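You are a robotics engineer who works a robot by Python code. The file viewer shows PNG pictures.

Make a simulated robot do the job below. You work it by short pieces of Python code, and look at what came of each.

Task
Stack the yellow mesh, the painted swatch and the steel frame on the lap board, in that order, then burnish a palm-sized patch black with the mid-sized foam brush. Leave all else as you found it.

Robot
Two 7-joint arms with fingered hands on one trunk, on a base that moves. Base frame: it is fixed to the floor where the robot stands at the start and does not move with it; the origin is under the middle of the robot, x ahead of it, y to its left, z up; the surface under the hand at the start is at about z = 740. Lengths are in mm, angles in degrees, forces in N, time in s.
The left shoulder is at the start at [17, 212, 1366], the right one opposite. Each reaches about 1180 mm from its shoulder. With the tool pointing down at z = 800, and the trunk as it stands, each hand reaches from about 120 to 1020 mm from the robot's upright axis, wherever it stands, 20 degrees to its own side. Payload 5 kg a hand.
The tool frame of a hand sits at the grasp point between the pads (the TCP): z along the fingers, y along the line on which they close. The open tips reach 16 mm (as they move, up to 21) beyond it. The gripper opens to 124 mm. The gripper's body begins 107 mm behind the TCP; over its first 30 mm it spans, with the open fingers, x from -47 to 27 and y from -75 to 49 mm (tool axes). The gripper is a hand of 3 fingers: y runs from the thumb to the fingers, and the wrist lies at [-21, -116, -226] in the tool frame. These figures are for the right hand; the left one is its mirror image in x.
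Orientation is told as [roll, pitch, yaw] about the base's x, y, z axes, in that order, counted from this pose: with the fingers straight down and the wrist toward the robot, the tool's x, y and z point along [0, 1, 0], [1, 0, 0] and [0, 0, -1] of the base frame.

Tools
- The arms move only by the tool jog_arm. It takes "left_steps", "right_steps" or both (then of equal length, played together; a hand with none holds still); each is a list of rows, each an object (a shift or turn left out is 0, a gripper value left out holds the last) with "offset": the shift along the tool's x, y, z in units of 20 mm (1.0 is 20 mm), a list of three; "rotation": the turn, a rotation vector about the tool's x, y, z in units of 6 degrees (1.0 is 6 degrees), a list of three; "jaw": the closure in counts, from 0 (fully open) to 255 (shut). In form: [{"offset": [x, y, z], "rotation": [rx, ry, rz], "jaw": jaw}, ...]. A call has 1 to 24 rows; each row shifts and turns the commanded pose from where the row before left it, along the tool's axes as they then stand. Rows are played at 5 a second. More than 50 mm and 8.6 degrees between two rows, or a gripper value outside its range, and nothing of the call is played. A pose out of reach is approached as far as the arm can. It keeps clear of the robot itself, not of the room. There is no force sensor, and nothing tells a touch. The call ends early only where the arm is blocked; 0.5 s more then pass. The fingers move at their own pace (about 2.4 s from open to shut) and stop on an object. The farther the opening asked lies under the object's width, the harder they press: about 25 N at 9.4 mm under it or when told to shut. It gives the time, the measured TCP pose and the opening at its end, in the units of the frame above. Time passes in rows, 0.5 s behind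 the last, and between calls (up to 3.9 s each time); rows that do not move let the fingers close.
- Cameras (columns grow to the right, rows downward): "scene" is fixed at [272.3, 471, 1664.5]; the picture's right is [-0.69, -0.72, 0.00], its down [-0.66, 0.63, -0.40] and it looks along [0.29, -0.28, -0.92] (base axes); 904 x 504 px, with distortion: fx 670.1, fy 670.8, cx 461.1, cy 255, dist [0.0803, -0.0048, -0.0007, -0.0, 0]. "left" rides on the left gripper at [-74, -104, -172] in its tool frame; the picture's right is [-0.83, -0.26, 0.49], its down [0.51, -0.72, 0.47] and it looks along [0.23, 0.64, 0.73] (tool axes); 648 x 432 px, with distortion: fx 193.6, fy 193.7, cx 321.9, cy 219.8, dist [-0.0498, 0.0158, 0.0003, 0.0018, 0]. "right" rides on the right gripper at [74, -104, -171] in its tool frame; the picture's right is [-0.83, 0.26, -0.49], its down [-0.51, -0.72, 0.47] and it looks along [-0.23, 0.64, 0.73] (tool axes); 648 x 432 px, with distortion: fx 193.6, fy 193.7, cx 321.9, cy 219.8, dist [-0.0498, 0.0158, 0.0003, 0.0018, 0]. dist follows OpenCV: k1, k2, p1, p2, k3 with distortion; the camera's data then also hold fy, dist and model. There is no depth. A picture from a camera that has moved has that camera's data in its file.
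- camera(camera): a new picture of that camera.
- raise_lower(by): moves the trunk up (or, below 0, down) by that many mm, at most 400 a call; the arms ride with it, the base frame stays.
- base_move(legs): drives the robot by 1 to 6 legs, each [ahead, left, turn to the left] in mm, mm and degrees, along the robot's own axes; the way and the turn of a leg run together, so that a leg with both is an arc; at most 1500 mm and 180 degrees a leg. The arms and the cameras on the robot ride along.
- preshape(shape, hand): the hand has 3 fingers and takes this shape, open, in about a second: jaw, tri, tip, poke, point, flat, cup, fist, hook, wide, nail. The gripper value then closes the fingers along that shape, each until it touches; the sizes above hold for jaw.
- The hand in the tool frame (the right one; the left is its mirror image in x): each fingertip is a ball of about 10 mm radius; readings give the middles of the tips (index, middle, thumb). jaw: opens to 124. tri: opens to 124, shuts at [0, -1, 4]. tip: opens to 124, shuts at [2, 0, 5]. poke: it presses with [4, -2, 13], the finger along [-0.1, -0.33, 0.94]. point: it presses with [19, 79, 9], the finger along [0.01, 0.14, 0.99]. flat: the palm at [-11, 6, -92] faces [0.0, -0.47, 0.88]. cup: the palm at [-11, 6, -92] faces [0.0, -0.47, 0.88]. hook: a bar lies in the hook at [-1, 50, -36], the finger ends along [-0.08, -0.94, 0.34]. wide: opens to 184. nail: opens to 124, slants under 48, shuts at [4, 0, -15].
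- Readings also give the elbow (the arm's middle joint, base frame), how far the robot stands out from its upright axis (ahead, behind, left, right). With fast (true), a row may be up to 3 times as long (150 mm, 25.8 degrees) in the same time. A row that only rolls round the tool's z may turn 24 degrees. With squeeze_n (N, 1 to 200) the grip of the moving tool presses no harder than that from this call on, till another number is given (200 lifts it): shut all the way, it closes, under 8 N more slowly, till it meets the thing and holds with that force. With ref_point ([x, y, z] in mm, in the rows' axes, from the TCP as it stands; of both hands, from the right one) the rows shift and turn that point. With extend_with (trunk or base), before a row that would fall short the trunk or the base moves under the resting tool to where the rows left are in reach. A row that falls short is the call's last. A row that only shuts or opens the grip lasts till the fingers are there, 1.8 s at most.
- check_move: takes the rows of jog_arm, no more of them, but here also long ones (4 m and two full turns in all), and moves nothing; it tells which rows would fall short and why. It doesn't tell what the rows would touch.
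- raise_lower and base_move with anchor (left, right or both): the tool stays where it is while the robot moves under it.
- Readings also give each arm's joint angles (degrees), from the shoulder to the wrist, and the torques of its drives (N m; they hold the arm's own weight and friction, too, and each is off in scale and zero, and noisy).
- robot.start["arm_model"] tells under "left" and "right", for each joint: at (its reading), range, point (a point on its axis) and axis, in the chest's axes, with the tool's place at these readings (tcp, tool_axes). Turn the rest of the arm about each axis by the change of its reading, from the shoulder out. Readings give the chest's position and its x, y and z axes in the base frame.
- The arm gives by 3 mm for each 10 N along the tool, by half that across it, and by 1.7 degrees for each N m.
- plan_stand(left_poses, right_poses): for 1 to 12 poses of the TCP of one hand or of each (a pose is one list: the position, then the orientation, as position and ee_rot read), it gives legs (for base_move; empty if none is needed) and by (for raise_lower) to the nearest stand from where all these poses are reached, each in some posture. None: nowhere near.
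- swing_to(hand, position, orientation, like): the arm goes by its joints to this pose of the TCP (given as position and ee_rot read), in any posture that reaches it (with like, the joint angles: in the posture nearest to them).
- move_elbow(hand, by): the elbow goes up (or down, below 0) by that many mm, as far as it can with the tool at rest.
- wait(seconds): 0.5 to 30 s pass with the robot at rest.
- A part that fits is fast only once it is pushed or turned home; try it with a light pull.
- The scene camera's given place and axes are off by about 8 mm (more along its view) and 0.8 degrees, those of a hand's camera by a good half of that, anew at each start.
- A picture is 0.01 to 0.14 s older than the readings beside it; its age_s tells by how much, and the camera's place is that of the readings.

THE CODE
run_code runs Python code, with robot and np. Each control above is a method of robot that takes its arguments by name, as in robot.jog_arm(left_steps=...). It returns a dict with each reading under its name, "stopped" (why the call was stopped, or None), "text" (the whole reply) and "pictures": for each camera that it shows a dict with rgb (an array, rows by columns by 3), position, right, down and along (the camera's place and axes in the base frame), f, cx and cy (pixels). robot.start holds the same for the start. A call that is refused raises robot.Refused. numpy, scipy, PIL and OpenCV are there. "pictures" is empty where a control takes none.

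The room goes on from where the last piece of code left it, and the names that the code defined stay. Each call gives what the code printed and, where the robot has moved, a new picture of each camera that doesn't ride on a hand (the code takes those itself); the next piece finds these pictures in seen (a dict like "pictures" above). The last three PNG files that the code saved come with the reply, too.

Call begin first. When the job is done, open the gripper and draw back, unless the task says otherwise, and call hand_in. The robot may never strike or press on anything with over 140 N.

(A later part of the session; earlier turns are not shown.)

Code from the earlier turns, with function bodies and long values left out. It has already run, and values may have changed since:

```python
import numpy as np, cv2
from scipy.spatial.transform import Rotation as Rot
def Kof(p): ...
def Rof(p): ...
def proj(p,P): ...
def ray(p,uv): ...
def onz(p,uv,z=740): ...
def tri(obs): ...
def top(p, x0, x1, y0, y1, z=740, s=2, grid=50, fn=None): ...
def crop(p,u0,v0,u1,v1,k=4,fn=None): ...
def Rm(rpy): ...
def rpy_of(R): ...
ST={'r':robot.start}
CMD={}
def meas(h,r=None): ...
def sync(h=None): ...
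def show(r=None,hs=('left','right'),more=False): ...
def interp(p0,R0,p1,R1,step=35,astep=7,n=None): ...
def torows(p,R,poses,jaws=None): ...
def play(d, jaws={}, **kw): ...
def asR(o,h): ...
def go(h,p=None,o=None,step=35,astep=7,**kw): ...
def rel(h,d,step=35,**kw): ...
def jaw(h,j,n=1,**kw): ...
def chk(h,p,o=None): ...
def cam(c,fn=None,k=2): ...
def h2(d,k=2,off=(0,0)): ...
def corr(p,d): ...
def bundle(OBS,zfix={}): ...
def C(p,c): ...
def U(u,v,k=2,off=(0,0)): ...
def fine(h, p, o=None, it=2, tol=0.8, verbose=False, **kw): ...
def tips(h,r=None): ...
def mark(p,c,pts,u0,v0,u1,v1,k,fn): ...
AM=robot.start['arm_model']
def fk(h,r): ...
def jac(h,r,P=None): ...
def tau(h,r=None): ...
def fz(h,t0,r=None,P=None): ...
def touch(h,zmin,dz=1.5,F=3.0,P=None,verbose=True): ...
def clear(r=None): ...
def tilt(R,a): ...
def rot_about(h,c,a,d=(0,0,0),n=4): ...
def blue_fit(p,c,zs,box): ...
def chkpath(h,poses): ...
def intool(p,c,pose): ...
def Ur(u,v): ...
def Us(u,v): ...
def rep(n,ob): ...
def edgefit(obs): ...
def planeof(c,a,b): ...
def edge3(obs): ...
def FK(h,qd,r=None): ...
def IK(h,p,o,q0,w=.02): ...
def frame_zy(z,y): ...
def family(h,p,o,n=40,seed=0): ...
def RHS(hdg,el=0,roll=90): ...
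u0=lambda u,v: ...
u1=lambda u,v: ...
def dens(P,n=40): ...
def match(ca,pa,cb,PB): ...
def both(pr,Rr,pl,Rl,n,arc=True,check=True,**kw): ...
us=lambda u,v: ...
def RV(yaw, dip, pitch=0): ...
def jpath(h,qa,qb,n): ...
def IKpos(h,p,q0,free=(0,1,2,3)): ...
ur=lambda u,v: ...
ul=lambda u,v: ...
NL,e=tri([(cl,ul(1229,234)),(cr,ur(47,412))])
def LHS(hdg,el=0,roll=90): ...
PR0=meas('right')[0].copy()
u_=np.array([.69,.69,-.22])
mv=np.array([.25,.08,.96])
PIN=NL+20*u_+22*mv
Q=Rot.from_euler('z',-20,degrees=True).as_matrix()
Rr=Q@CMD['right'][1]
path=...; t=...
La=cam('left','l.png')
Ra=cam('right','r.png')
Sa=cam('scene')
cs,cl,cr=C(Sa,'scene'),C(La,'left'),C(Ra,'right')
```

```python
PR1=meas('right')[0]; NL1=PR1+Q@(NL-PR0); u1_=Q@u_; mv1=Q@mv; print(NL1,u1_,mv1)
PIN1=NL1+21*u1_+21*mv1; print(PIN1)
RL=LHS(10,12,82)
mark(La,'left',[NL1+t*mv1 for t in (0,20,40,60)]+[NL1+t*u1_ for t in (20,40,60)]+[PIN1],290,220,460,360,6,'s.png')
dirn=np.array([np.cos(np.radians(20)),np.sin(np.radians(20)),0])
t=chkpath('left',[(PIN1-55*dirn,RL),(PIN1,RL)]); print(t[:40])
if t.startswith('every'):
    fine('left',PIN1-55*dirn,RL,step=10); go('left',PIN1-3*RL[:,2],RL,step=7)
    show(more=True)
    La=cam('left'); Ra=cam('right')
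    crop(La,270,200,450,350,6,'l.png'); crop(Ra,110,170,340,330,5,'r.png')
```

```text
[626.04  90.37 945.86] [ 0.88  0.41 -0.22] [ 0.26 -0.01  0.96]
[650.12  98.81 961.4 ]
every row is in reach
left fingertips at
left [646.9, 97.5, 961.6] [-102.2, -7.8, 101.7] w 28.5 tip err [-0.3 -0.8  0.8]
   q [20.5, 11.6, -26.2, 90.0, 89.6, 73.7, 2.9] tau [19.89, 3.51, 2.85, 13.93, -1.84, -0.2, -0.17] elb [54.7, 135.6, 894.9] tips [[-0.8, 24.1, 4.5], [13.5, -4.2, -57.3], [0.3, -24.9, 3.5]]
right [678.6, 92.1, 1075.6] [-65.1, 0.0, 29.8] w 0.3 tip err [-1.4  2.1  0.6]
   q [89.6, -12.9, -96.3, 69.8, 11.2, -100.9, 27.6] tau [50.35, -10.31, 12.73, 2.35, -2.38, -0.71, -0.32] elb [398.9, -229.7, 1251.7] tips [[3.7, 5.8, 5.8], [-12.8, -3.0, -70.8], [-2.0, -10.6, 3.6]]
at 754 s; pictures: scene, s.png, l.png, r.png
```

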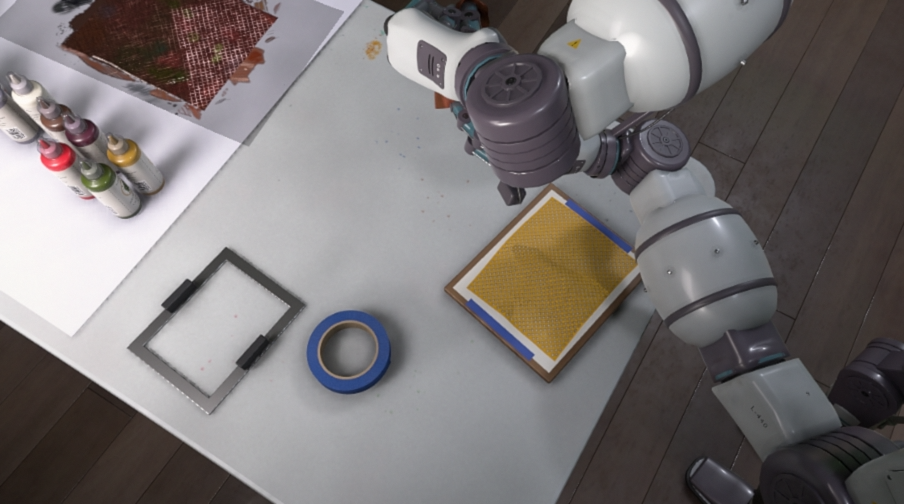

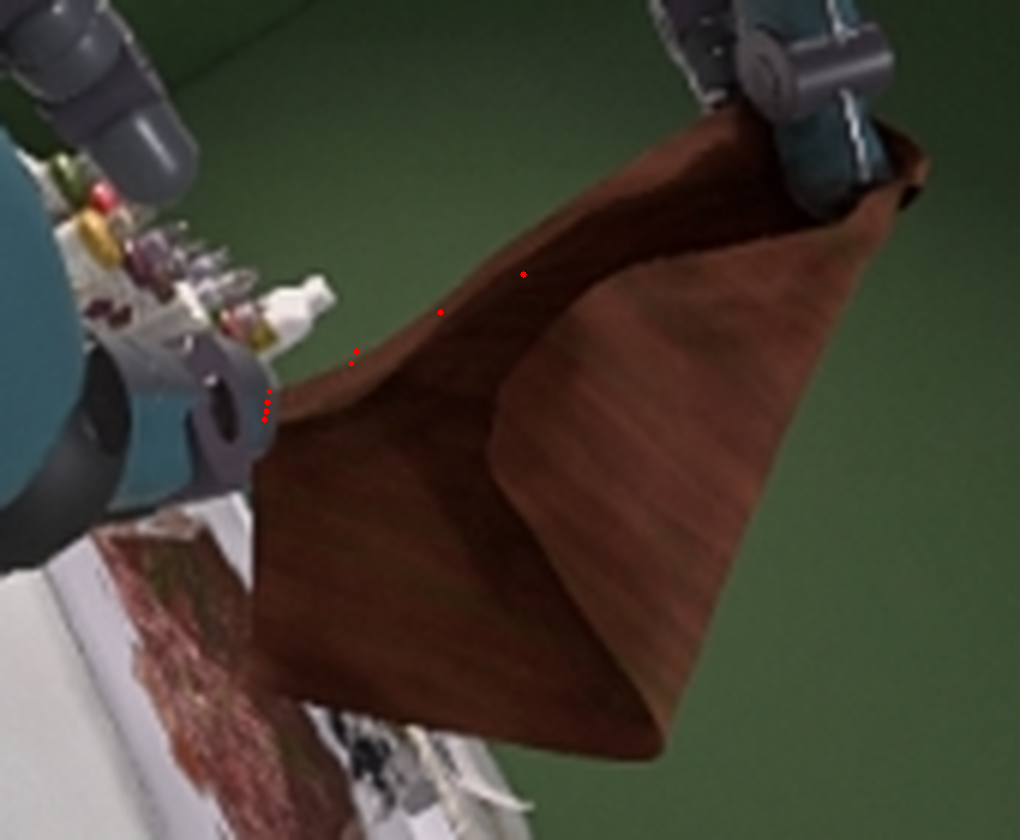

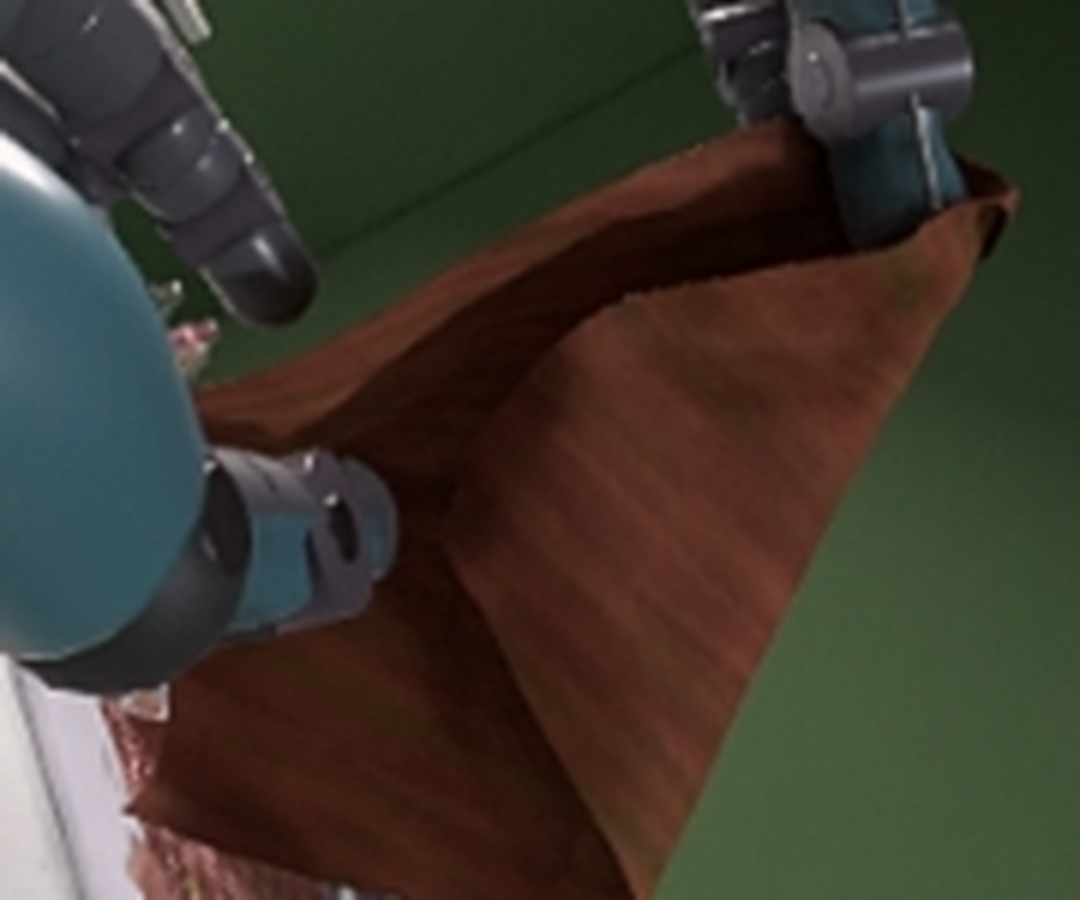

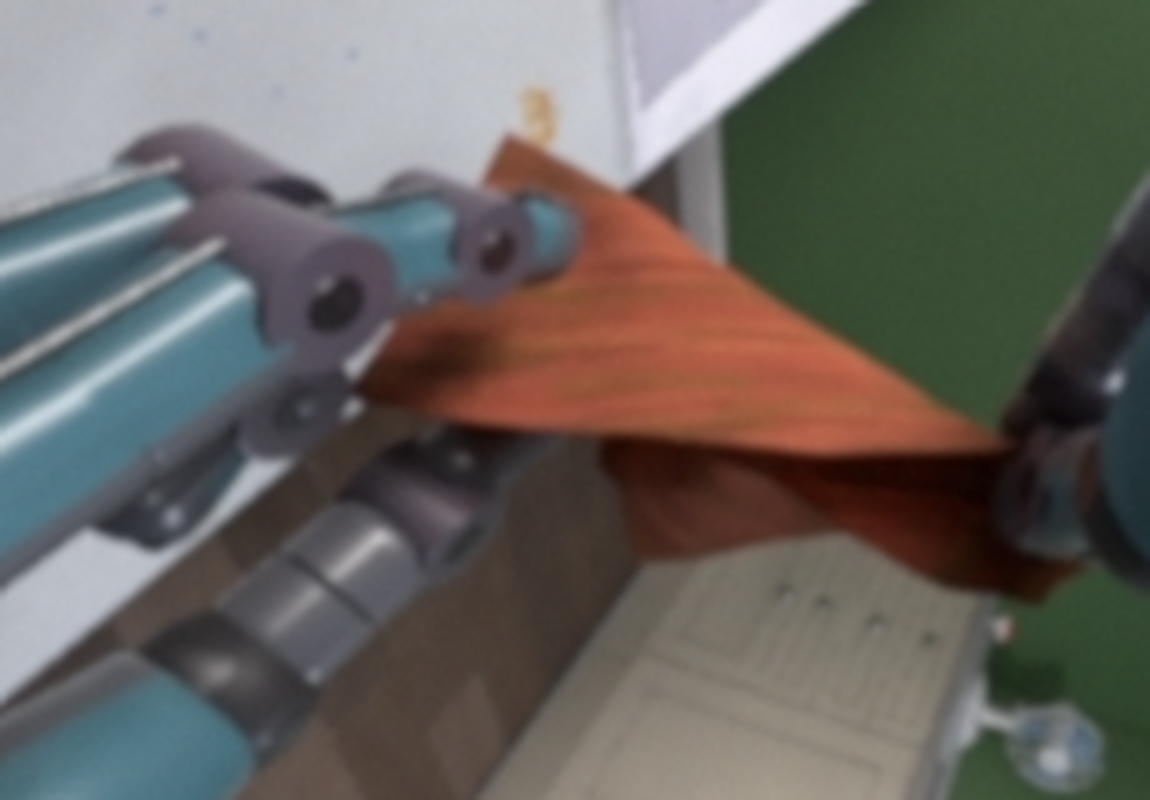

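```python
go('left',PIN1,RL,step=7)
jaw('left',255,4,squeeze_n=8); show(more=True)
print(np.linalg.norm(meas('left')[0]-meas('right')[0]))
La=cam('left'); Ra=cam('right')
crop(La,270,200,450,350,6,'l.png'); crop(Ra,110,170,340,330,5,'r.png')
print(np.round(CMD['left'][1],2)); print(np.round(CMD['right'][1],2))
```

```text
left [650.9, 99.1, 961.6] [-102.0, -7.8, 101.7] w 0.0 tip err [0.8 0.3 0.2]
   q [20.8, 11.5, -26.1, 89.6, 89.7, 73.6, 2.9] tau [20.33, 3.17, 2.33, 13.79, -1.88, -0.1, -0.17] elb [57.4, 135.9, 893.9] tips [[-2.8, 10.2, 5.7], [12.8, -5.1, -61.6], [-0.4, -8.5, 4.9]]
right [678.4, 92.1, 1075.9] [-65.1, 0.0, 29.8] w 0.3 tip err [-1.6  2.1  0.9]
   q [89.7, -12.9, -96.3, 69.8, 11.2, -100.9, 27.6] tau [50.77, -10.37, 13.62, 2.5, -2.53, -0.63, -0.25] elb [398.9, -229.7, 1251.7] tips [[3.7, 5.8, 5.8], [-12.8, -3.0, -70.8], [-2.0, -10.6, 3.6]]
117.76986032088183
[[ 0.18 -0.2   0.96]
 [ 0.17  0.97  0.17]
 [-0.97  0.14  0.21]]
[[-0.21  0.87  0.45]
 [ 0.37  0.5  -0.78]
 [-0.91 -0.   -0.42]]
at 757 s; pictures: scene, l.png, r.png
```

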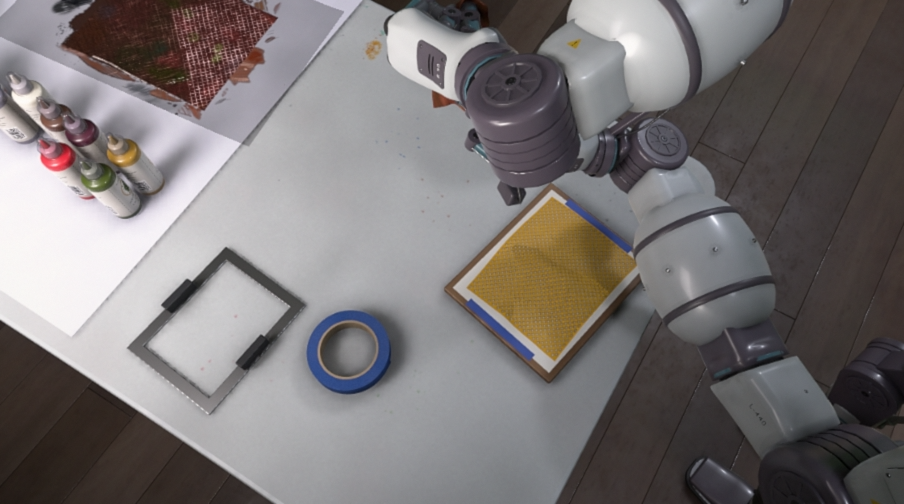

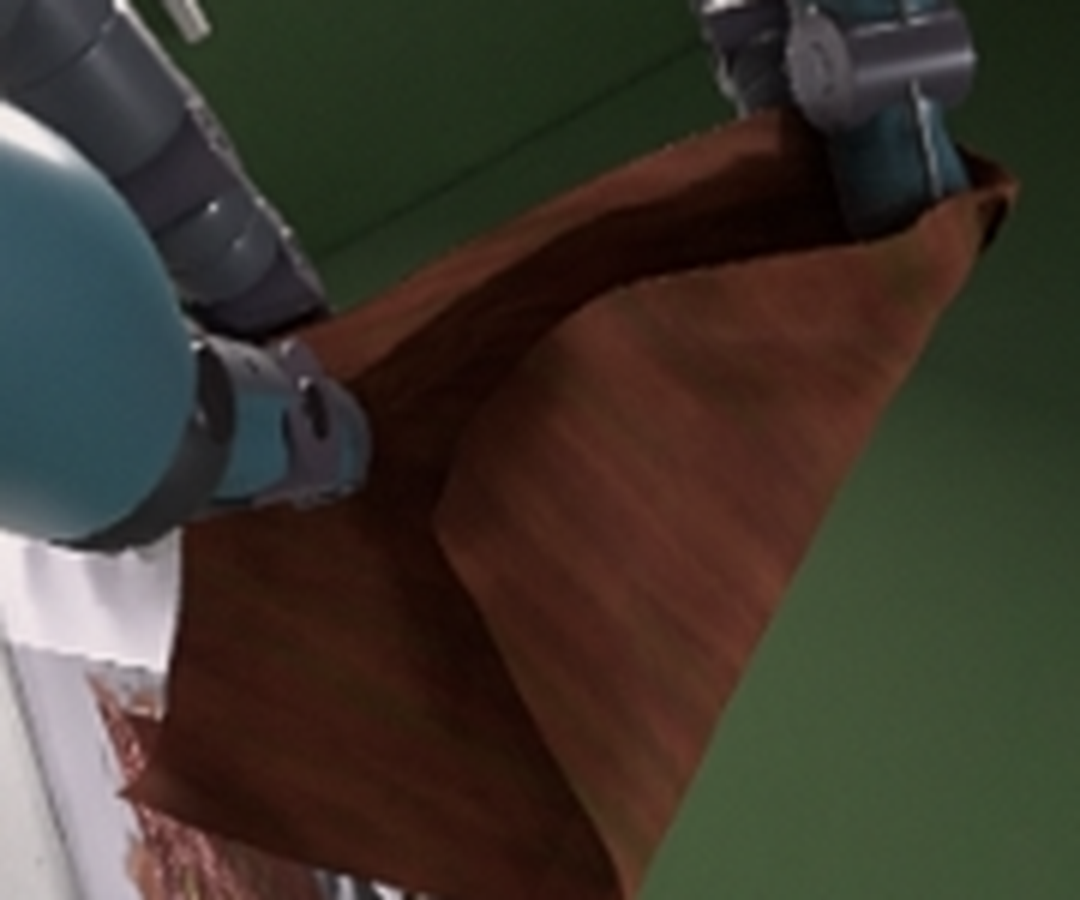

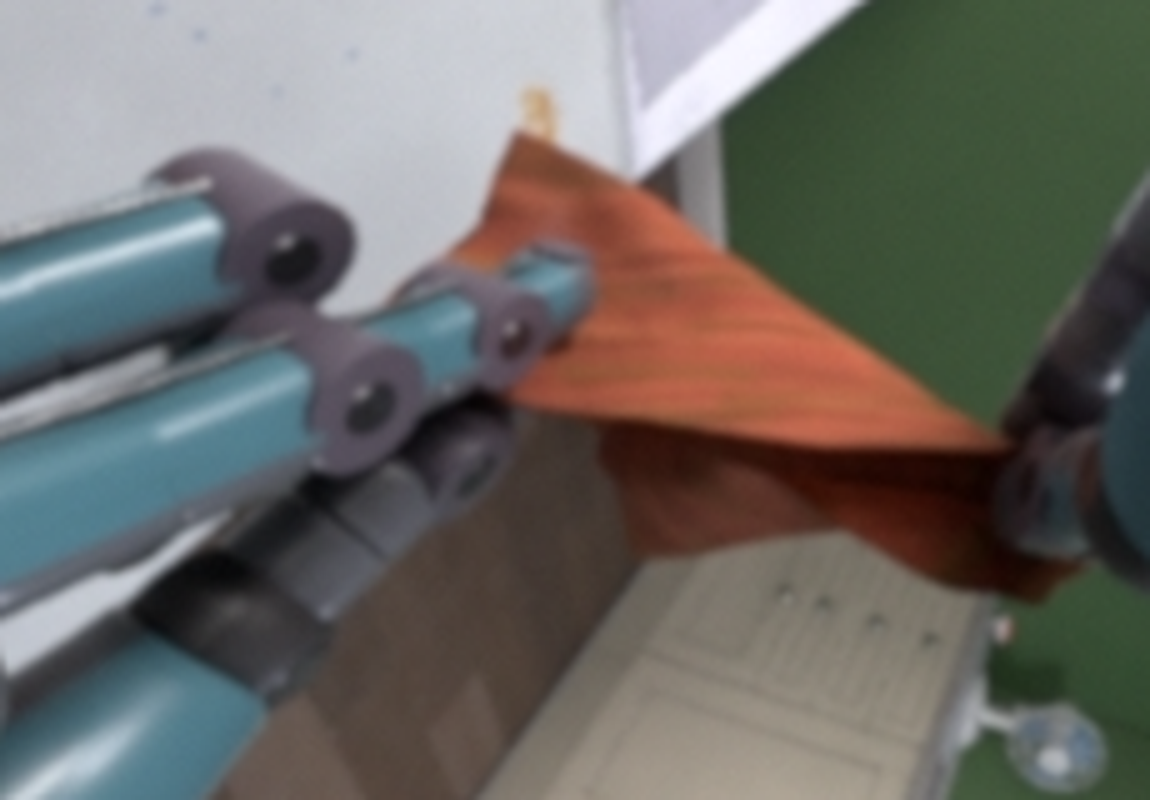

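```python
def CF(p,s,hdg=0):
    # cloth frame pitched p from straight down, tool splayed s toward +v
    Z=Rot.from_euler('z',hdg,degrees=True).as_matrix(); a=np.radians(p); b=np.radians(s)
    u=np.array([np.sin(a),0,-np.cos(a)]); n=np.array([np.cos(a),0,np.sin(a)])
    return Z@frame_zy(np.cos(b)*u+np.sin(b)*np.array([0,1,0]),n)
def slerp(A,B,s): return A@Rot.from_rotvec(Rot.from_matrix(A.T@B).as_rotvec()*s).as_matrix()
RRt=CF(30,20); RLt=CF(45,-22)
pr=np.array([665,75,1040.]); d=np.array([-18,80,-80.]); d*=114/np.linalg.norm(d)
r=both(pr,slerp(CMD['right'][1],RRt,.55),pr+d,slerp(CMD['left'][1],RLt,.5),16)
if r is not None:
    show(more=True); clear()
    La=cam('left','l.png'); Ra=cam('right','r.png')
```

```text
left [647.3, 154.0, 959.7] [-77.7, -41.2, 65.4] w 0.0 tip err [ 0.2 -0.6 -0.7]
   q [15.6, 39.9, -29.0, 100.9, 97.2, 45.8, -14.8] tau [16.06, 17.54, 9.48, 11.83, -1.5, 0.62, 0.28] elb [8.3, 350.5, 981.3] tips [[-2.8, 10.2, 5.7], [13.1, -3.8, -71.2], [0.9, -9.8, 4.5]]
right [663.7, 74.4, 1040.3] [-22.4, -22.3, 19.7] w 0.3 tip err [-1.3 -0.6  0.3]
   q [78.2, 3.5, -82.6, 91.6, 3.4, -88.6, 59.2] tau [49.28, -11.64, 14.22, 6.22, -2.41, -0.13, -0.34] elb [393.2, -362.8, 1164.0] tips [[3.7, 5.8, 5.8], [-12.8, -3.0, -70.8], [-2.0, -10.2, 3.8]]
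left elbow [  8.3 350.5 981.3]  right elbow [ 393.2 -362.8 1164. ]
at 762 s; pictures: scene, l.png, r.png
```

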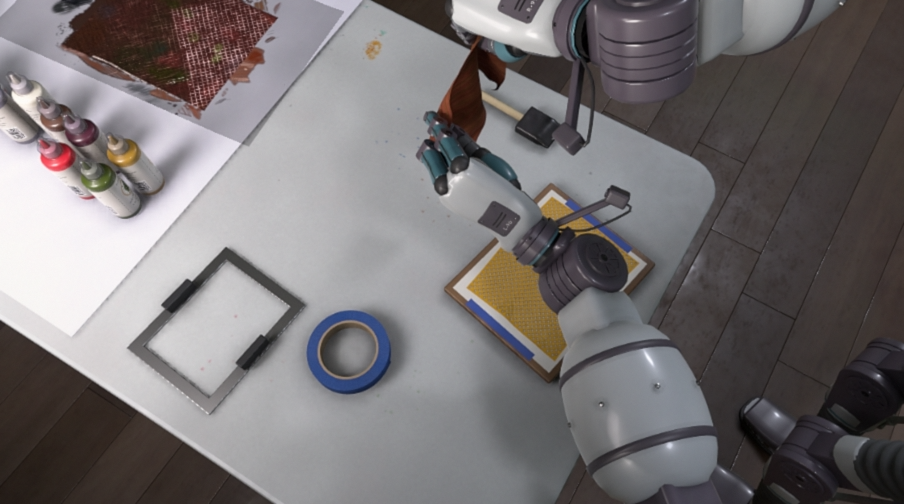

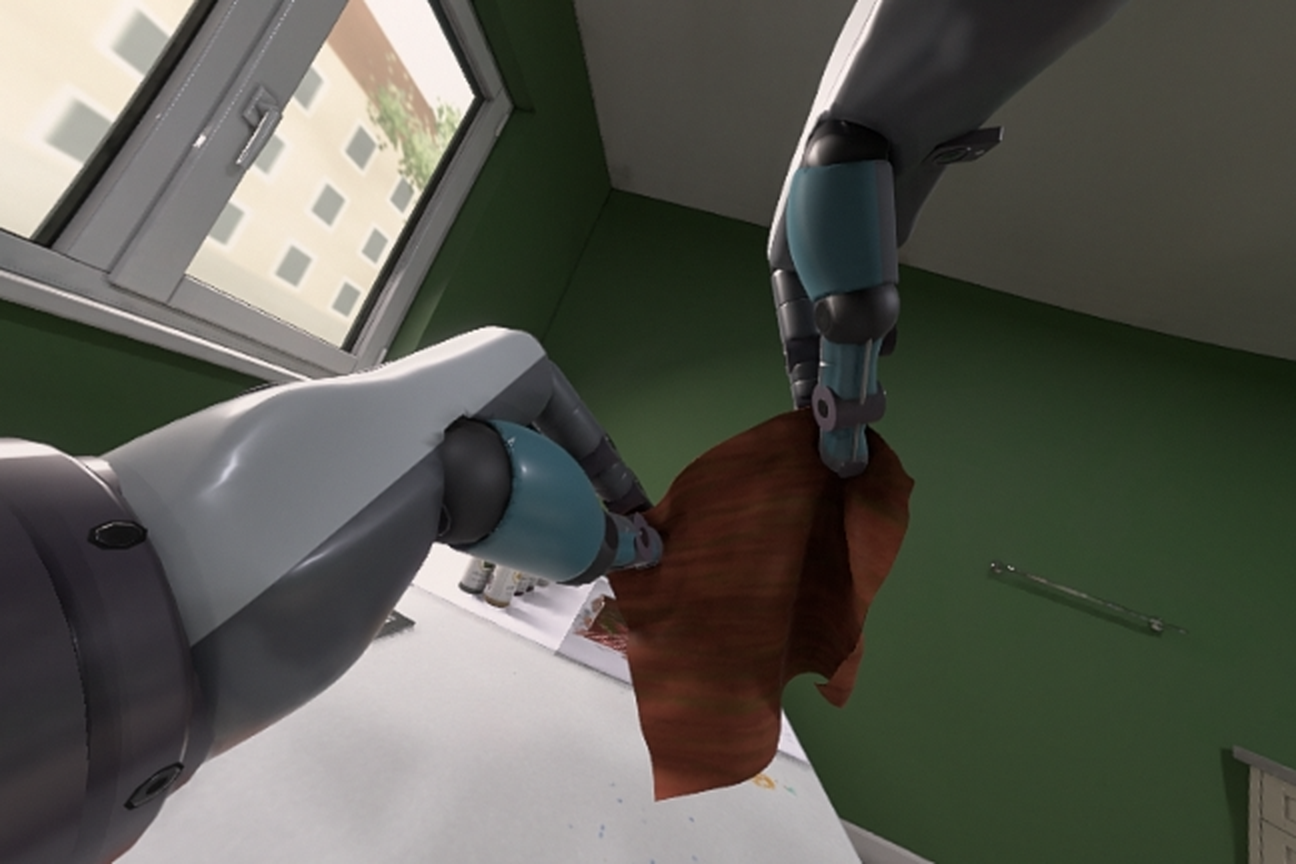

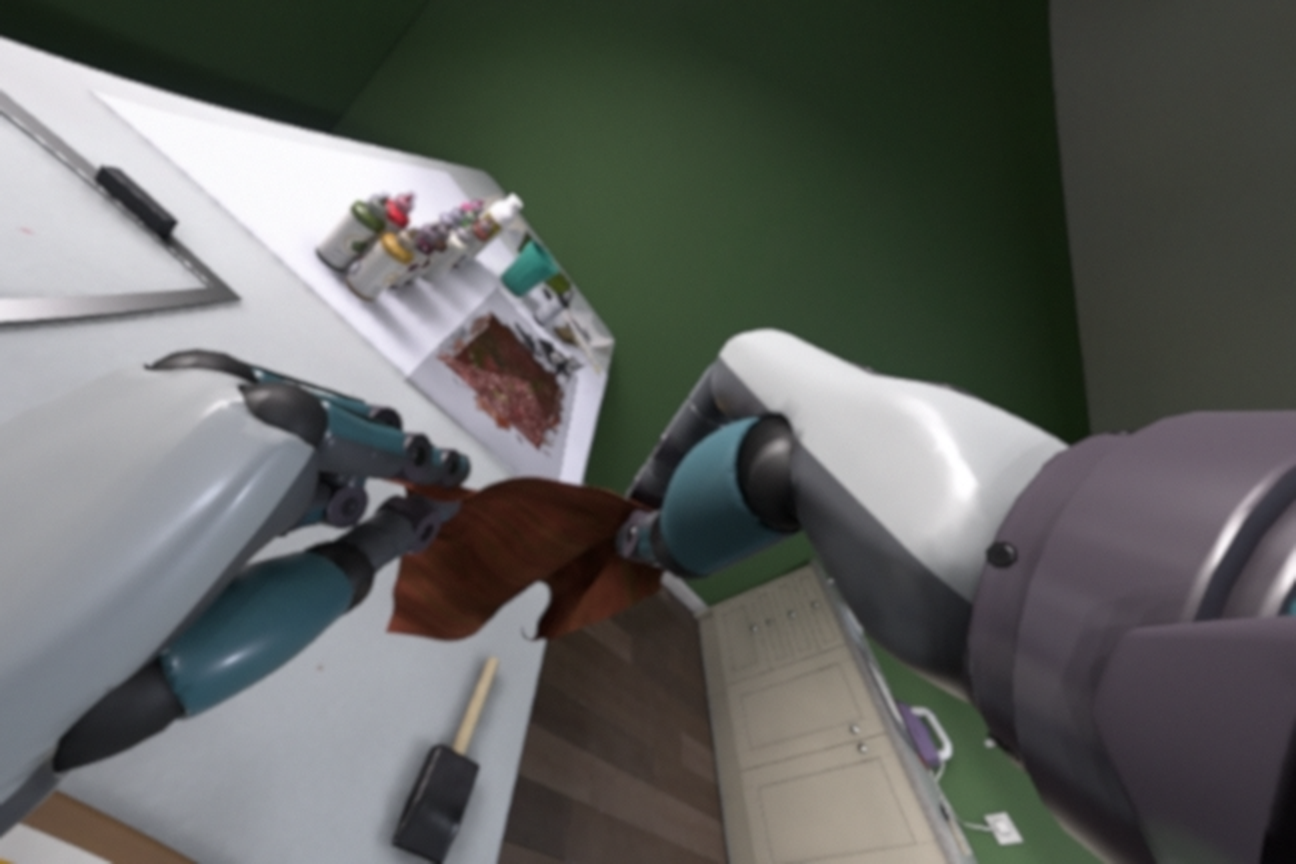

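```python
r=both((665,70,970),RRt,(659,185,970),CF(35,-18),16)
if r is not None:
    robot.wait(seconds=2); show(more=True); clear()
    Sa=cam('scene','s.png'); La=cam('left','l.png'); Ra=cam('right','r.png')
```

```text
left [659.0, 185.7, 969.4] [-17.9, -35.1, 0.1] w 0.0 tip err [ 0.   0.7 -0.6]
   q [48.0, 69.6, -60.4, 106.5, 159.6, 20.0, -71.7] tau [22.17, 23.06, 14.7, 4.43, -0.59, -0.18, 0.06] elb [85.8, 492.8, 1213.3] tips [[-2.8, 10.2, 5.7], [13.1, -3.8, -71.2], [0.8, -7.7, 5.2]]
right [664.8, 71.2, 971.2] [20.0, -30.2, 0.0] w 0.3 tip err [-0.2  1.2  1.2]
   q [62.2, 13.3, -75.4, 96.2, -11.6, -63.3, 89.3] tau [44.99, -9.48, 12.7, 9.56, -2.01, 0.35, -0.3] elb [319.5, -443.4, 1061.8] tips [[3.5, 5.7, 5.5], [-12.8, -3.0, -70.8], [-2.0, -10.2, 3.8]]
left elbow [  85.8  492.8 1213.3]  **NEAR SHELF** right elbow [ 319.5 -443.4 1061.8]
at 774 s; pictures: scene, s.png, l.png, r.png
```

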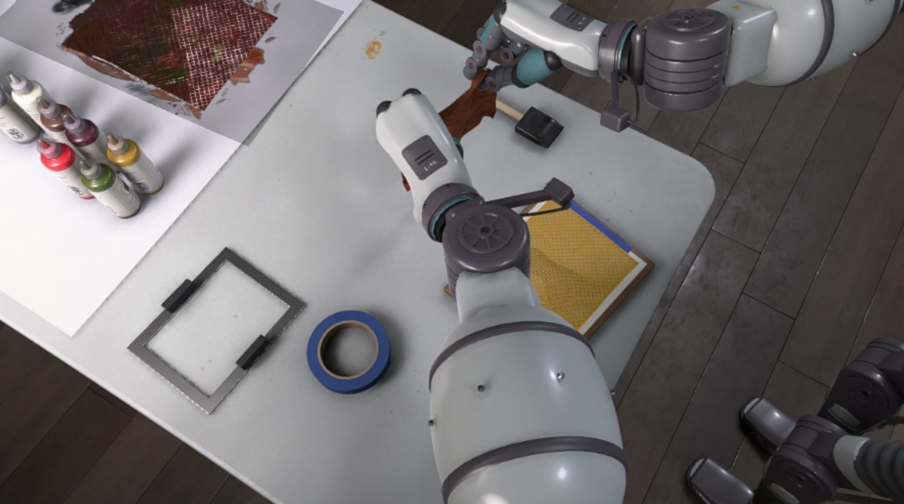

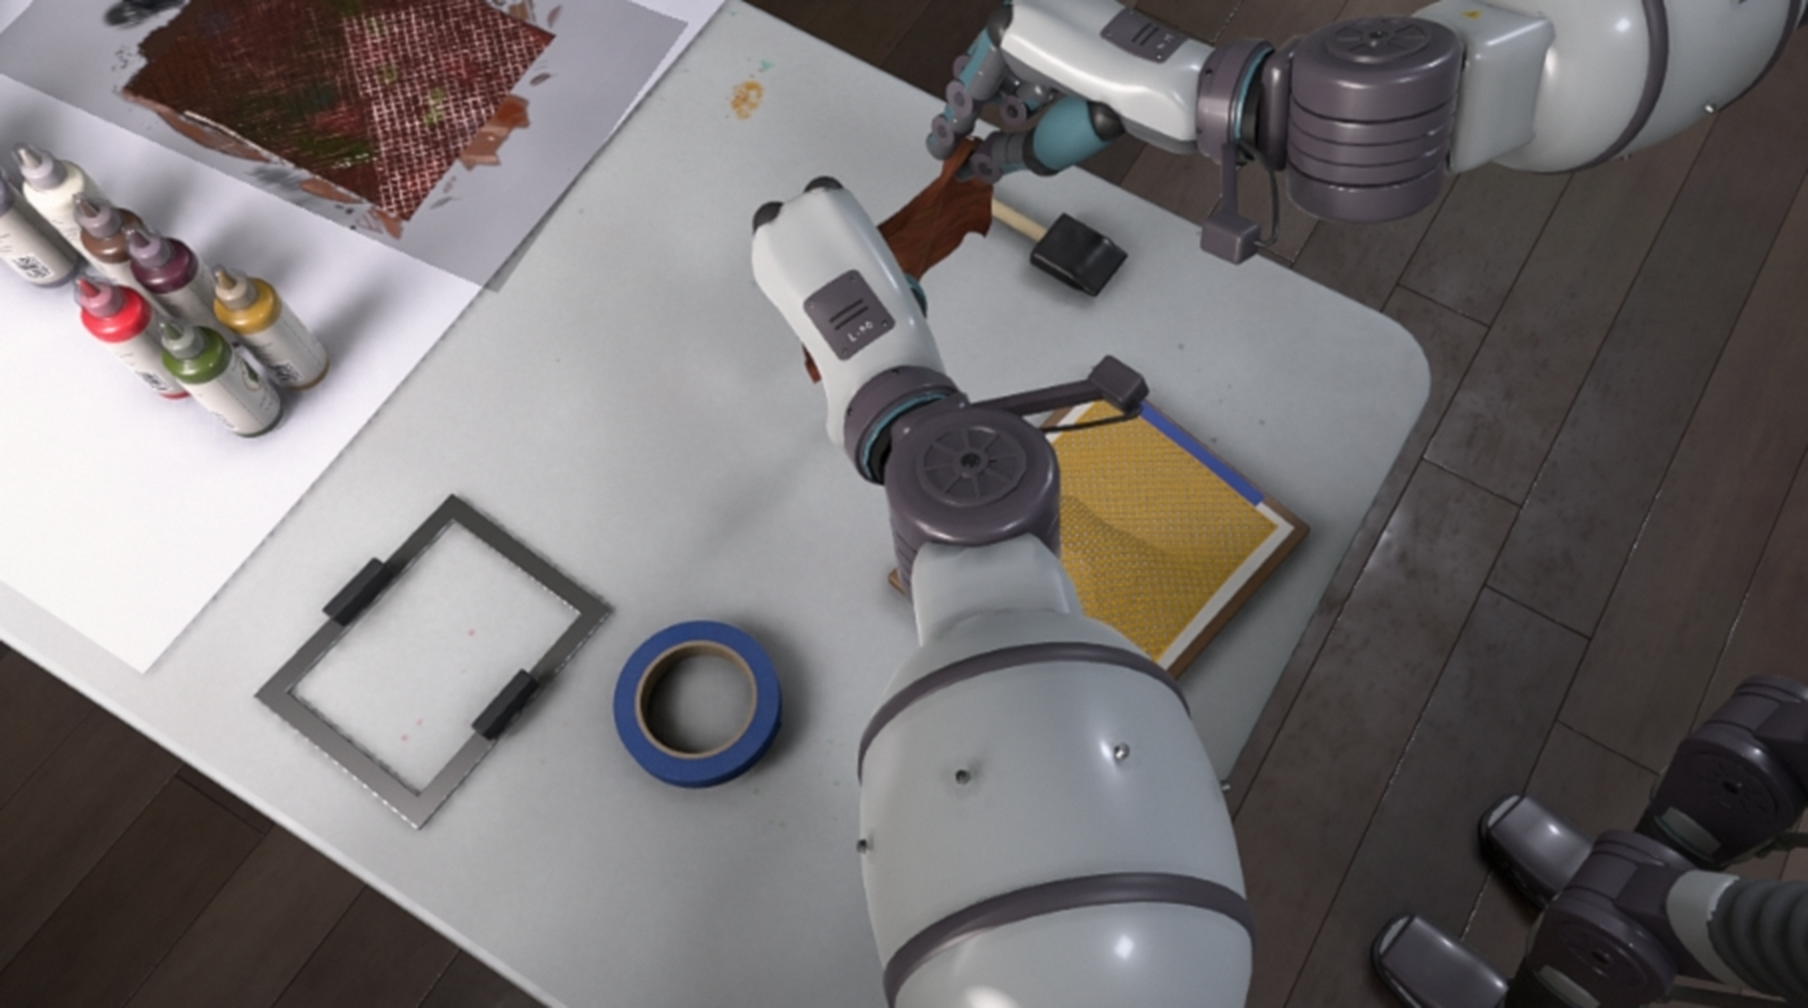

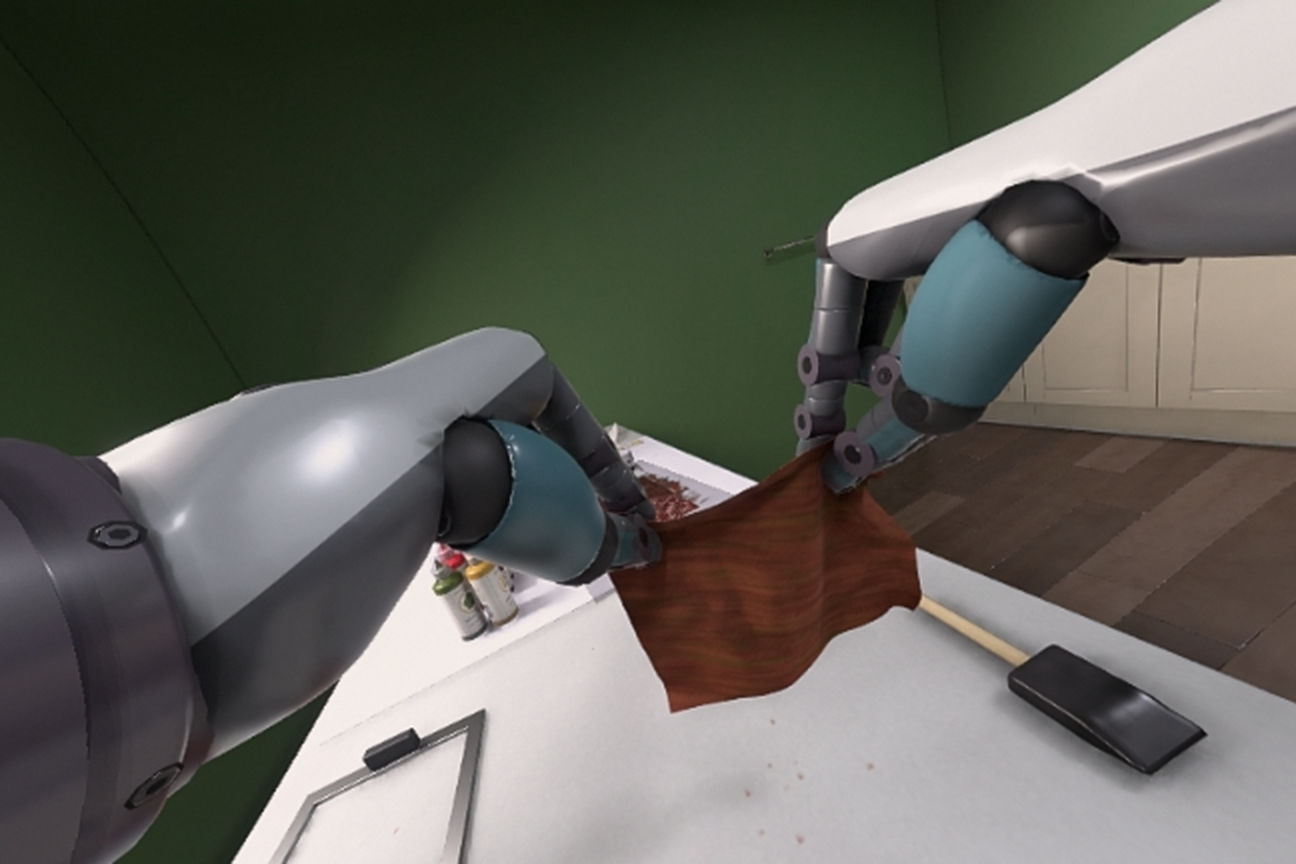

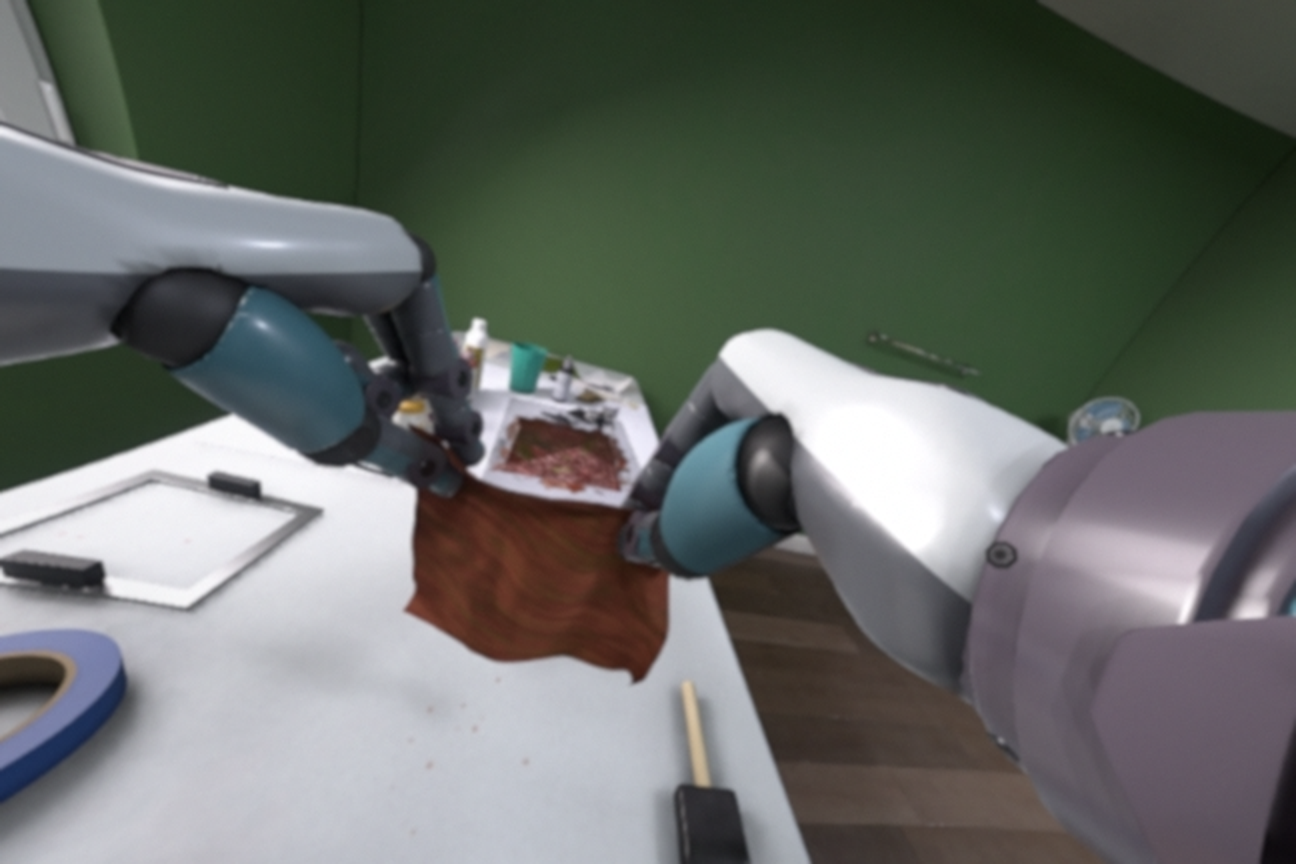

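```python
r=both((665,70,960),CF(45,18),(659,185,960),CF(55,-15),6)
clear(); show(more=True)
ST['r']=robot.move_elbow(hand='left',by=-130); sync('left'); clear(); show(more=True)
robot.wait(seconds=2)
Sa=cam('scene'); La=cam('left'); Ra=cam('right')
crop(La,290,200,490,390,5,'l.png'); crop(Ra,170,210,370,380,5,'r.png')
```

```text
left elbow [  33.2  451.  1100.5]  **NEAR SHELF** right elbow [ 300.9 -438.1 1035.6] 
left [660.3, 185.1, 960.9] [-15.0, -55.2, -0.2] w 0.0 tip err [1.3 0.1 0.9]
   q [22.9, 58.3, -35.0, 102.8, 104.2, 22.9, -40.4] tau [18.87, 25.02, 12.97, 8.52, -0.44, 1.28, 0.21] elb [33.2, 451.0, 1100.5] tips [[-2.8, 10.2, 5.7], [13.1, -3.8, -71.2], [1.1, -9.4, 5.7]]
right [664.1, 69.7, 960.9] [18.1, -45.1, -0.3] w 0.3 tip err [-0.9 -0.3  0.9]
   q [58.4, 12.8, -78.8, 93.6, -34.3, -62.0, 97.3] tau [43.19, -10.77, 13.13, 10.19, -2.38, -0.05, -0.29] elb [300.9, -438.1, 1035.6] tips [[3.5, 5.7, 5.5], [-12.8, -3.0, -70.8], [-2.0, -10.2, 3.8]]
left elbow [-13.7 356.1 984.1]  right elbow [ 300.9 -438.1 1035.6] 
left [660.5, 184.7, 961.4] [-15.0, -55.2, -0.2] w 0.0 tip err [0. 0. 0.]
   q [11.5, 39.1, -8.0, 102.9, 157.3, 2.5, -110.2] tau [15.78, 21.05, 10.21, 12.7, -0.02, -1.12, 0.12] elb [-13.7, 356.1, 984.1] tips [[-2.8, 10.2, 5.7], [13.1, -3.8, -71.2], [1.1, -9.4, 5.7]]
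right [664.0, 69.8, 961.0] [18.1, -44.9, -0.4] w 0.3 tip err [-1.  -0.2  1. ]
   q [58.5, 12.8, -78.8, 93.7, -34.2, -62.0, 97.2] tau [43.36, -9.46, 12.35, 10.15, -2.28, -0.19, -0.3] elb [300.9, -438.1, 1035.6] tips [[3.5, 5.7, 5.5], [-12.8, -3.0, -70.8], [-2.0, -10.2, 3.8]]
at 785 s; pictures: scene, l.png, r.png
```

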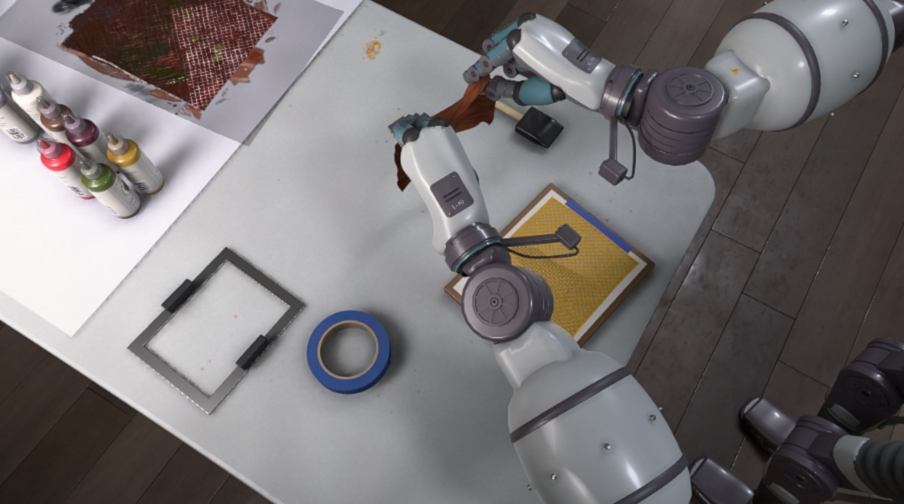

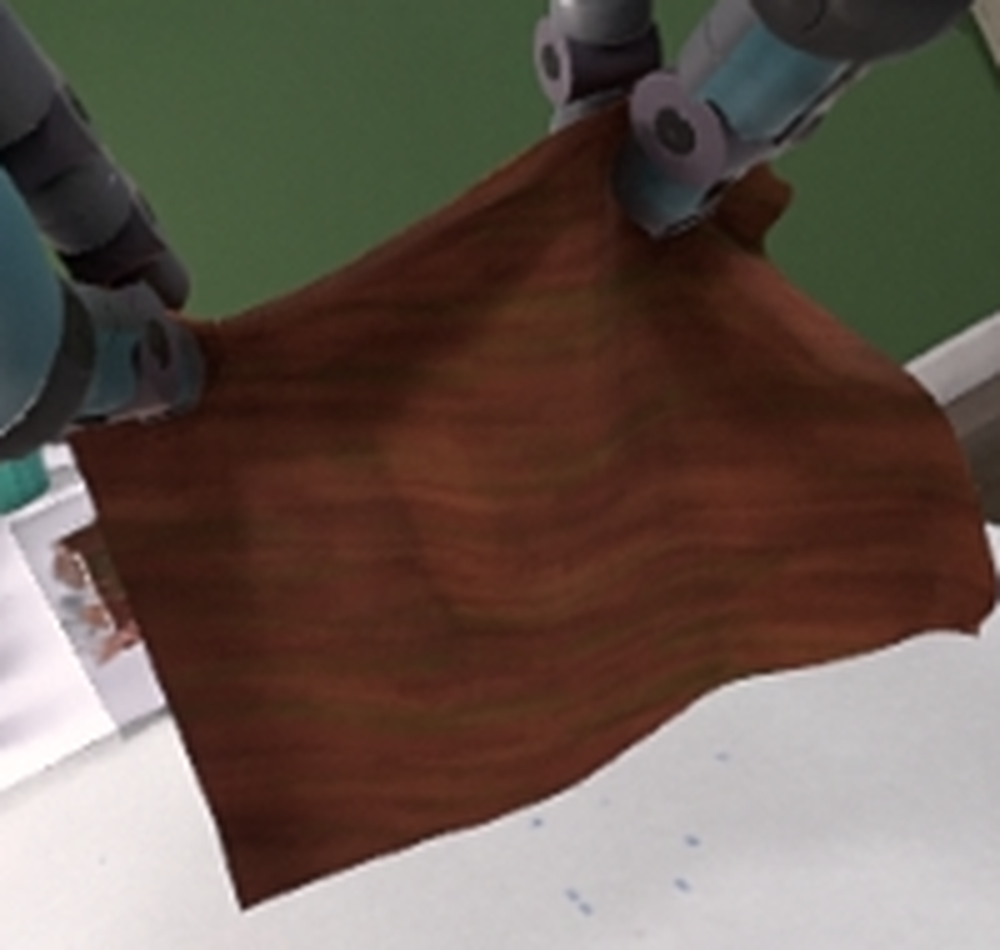

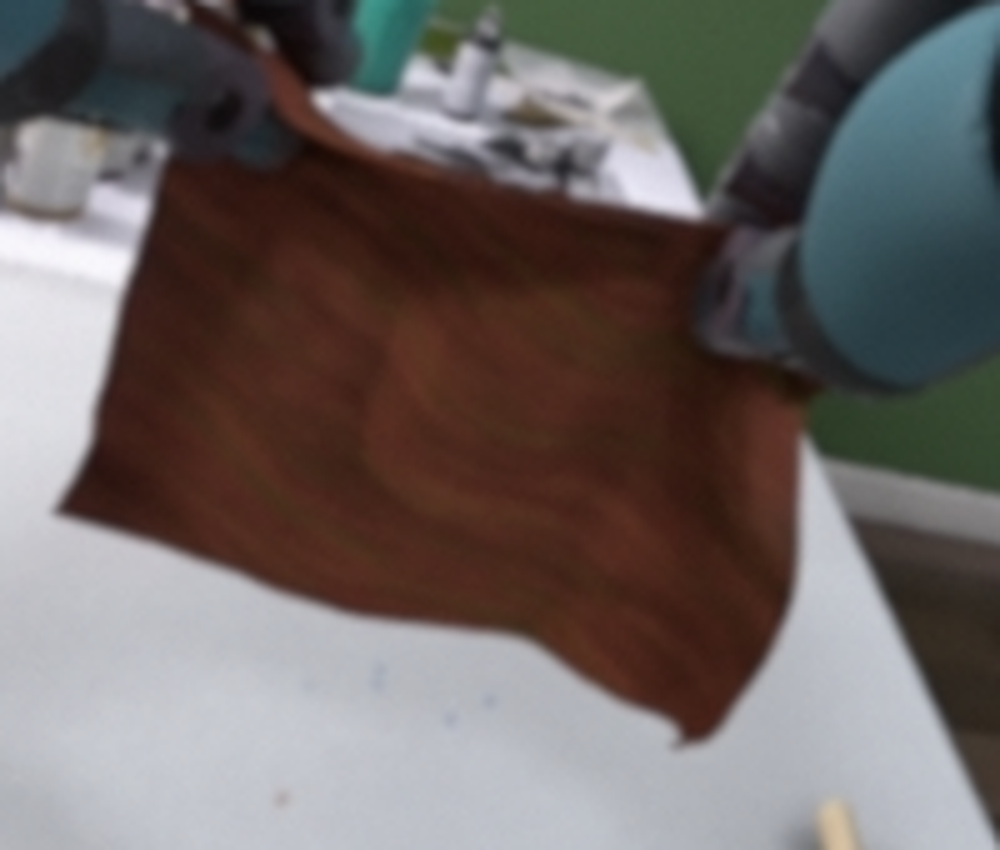

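```python
cs,cl,cr=C(Sa,'scene'),C(La,'left'),C(Ra,'right')
ul=lambda u,v:U(u,v,5,(290,200)); ur=lambda u,v:U(u,v,5,(170,210))
print('FL',tri([(cl,ul(243,910)),(cr,ur(55,513))]))
print('FR',tri([(cl,ul(978,635)),(cr,ur(675,747))]))
print('mid',tri([(cl,ul(725,684)),(cr,ur(525,636))]))
def chk2(way):
    A=[(np.array(w[0],float),w[1]) for w in way]; B=[(np.array(w[2],float),w[3]) for w in way]
    return robot.check_move(left_steps=torows(*CMD['left'],B),right_steps=torows(*CMD['right'],A))['text']
way=[((680,72,870),CF(45,18),(674,187,870),CF(50,-18)),((600,72,830),CF(45,18),(594,187,830),CF(45,-18)),((500,72,810),CF(42,18),(494,187,810),CF(42,-18)),((408,72,782),CF(40,18),(402,187,782),CF(40,-18))]
print(chk2(way)[:600])
for h,p,o in (('right',way[-1][0],way[-1][1]),('left',way[-1][2],way[-1][3])):
    print(h)
    for q,el in family(h,p,o,n=12): print('  ',np.round(q),np.round(el))
```

```text
FL (array([670.75, 210.95, 835.2 ]), [array([0.7, 0.9]), array([ 0.1, -0.9])])
FR (array([658.53,  48.95, 844.4 ]), [array([0.7, 0.5]), array([-0. , -0.6])])
mid (array([689.67,  91.12, 833.06]), [array([0.4, 0.4]), array([ 0. , -0.5])])
every row is in reach
left fingertips at the last pose, as now bent (base frame): [[411.0, 182.0, 784.0], [357.0, 221.0, 828.0], [397.0, 186.0, 771.0]]
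right fingertips at the last pose, as now bent (base frame): [[415.0, 79.0, 783.0], [364.0, 39.0, 829.0], [403.0, 73.0, 772.0]]
right
   [  8.   6. -56. 100. -70. -44.  87.] [ -60. -386.  877.]
   [ 17.  10. -67. 100. -66. -54.  92.] [   7. -423.  882.]
   [ 29.  14. -80. 100. -59. -66.  99.] [  97. -450.  905.]
   [ 45.  14. -98. 100. -50. -79. 109.] [ 201. -452.  954.]
   [-16. -23. -24. 100. -73.  -5.  56.] [-221. -168.  957.]
left
   [ 10. -23.  58. 111.  68. -75. -73.] [ -43. -104.  903.]
   [-21.  29.   7. 111. -56.  10.  97.] [-245.  293.  991.]
   [ -22.   38.    0.  111. -159.   -6. -155.] [-226.  353. 1027.]
   [ -22.   39.   -0.  111. -155.   -6. -159.] [-225.  356. 1029.]
   [ -22.   39.   -0.  111. -153.   -6. -160.] [-224.  357. 1030.]
   [ -22.   41.   -1.  111. -140.   -7. -172.] [-220.  366. 1036.]
   [-22.  45.  -5. 111.  61.  11. -11.] [-205.  391. 1054.]
   [ 23.  74. -73. 111. -82. -49. 156.] [  -4.  506. 1198.]
   [  49.   75. -104.  111.  -78.  -56.  157.] [  46.  506. 1221.]
at 789 s; pictures: scene
```

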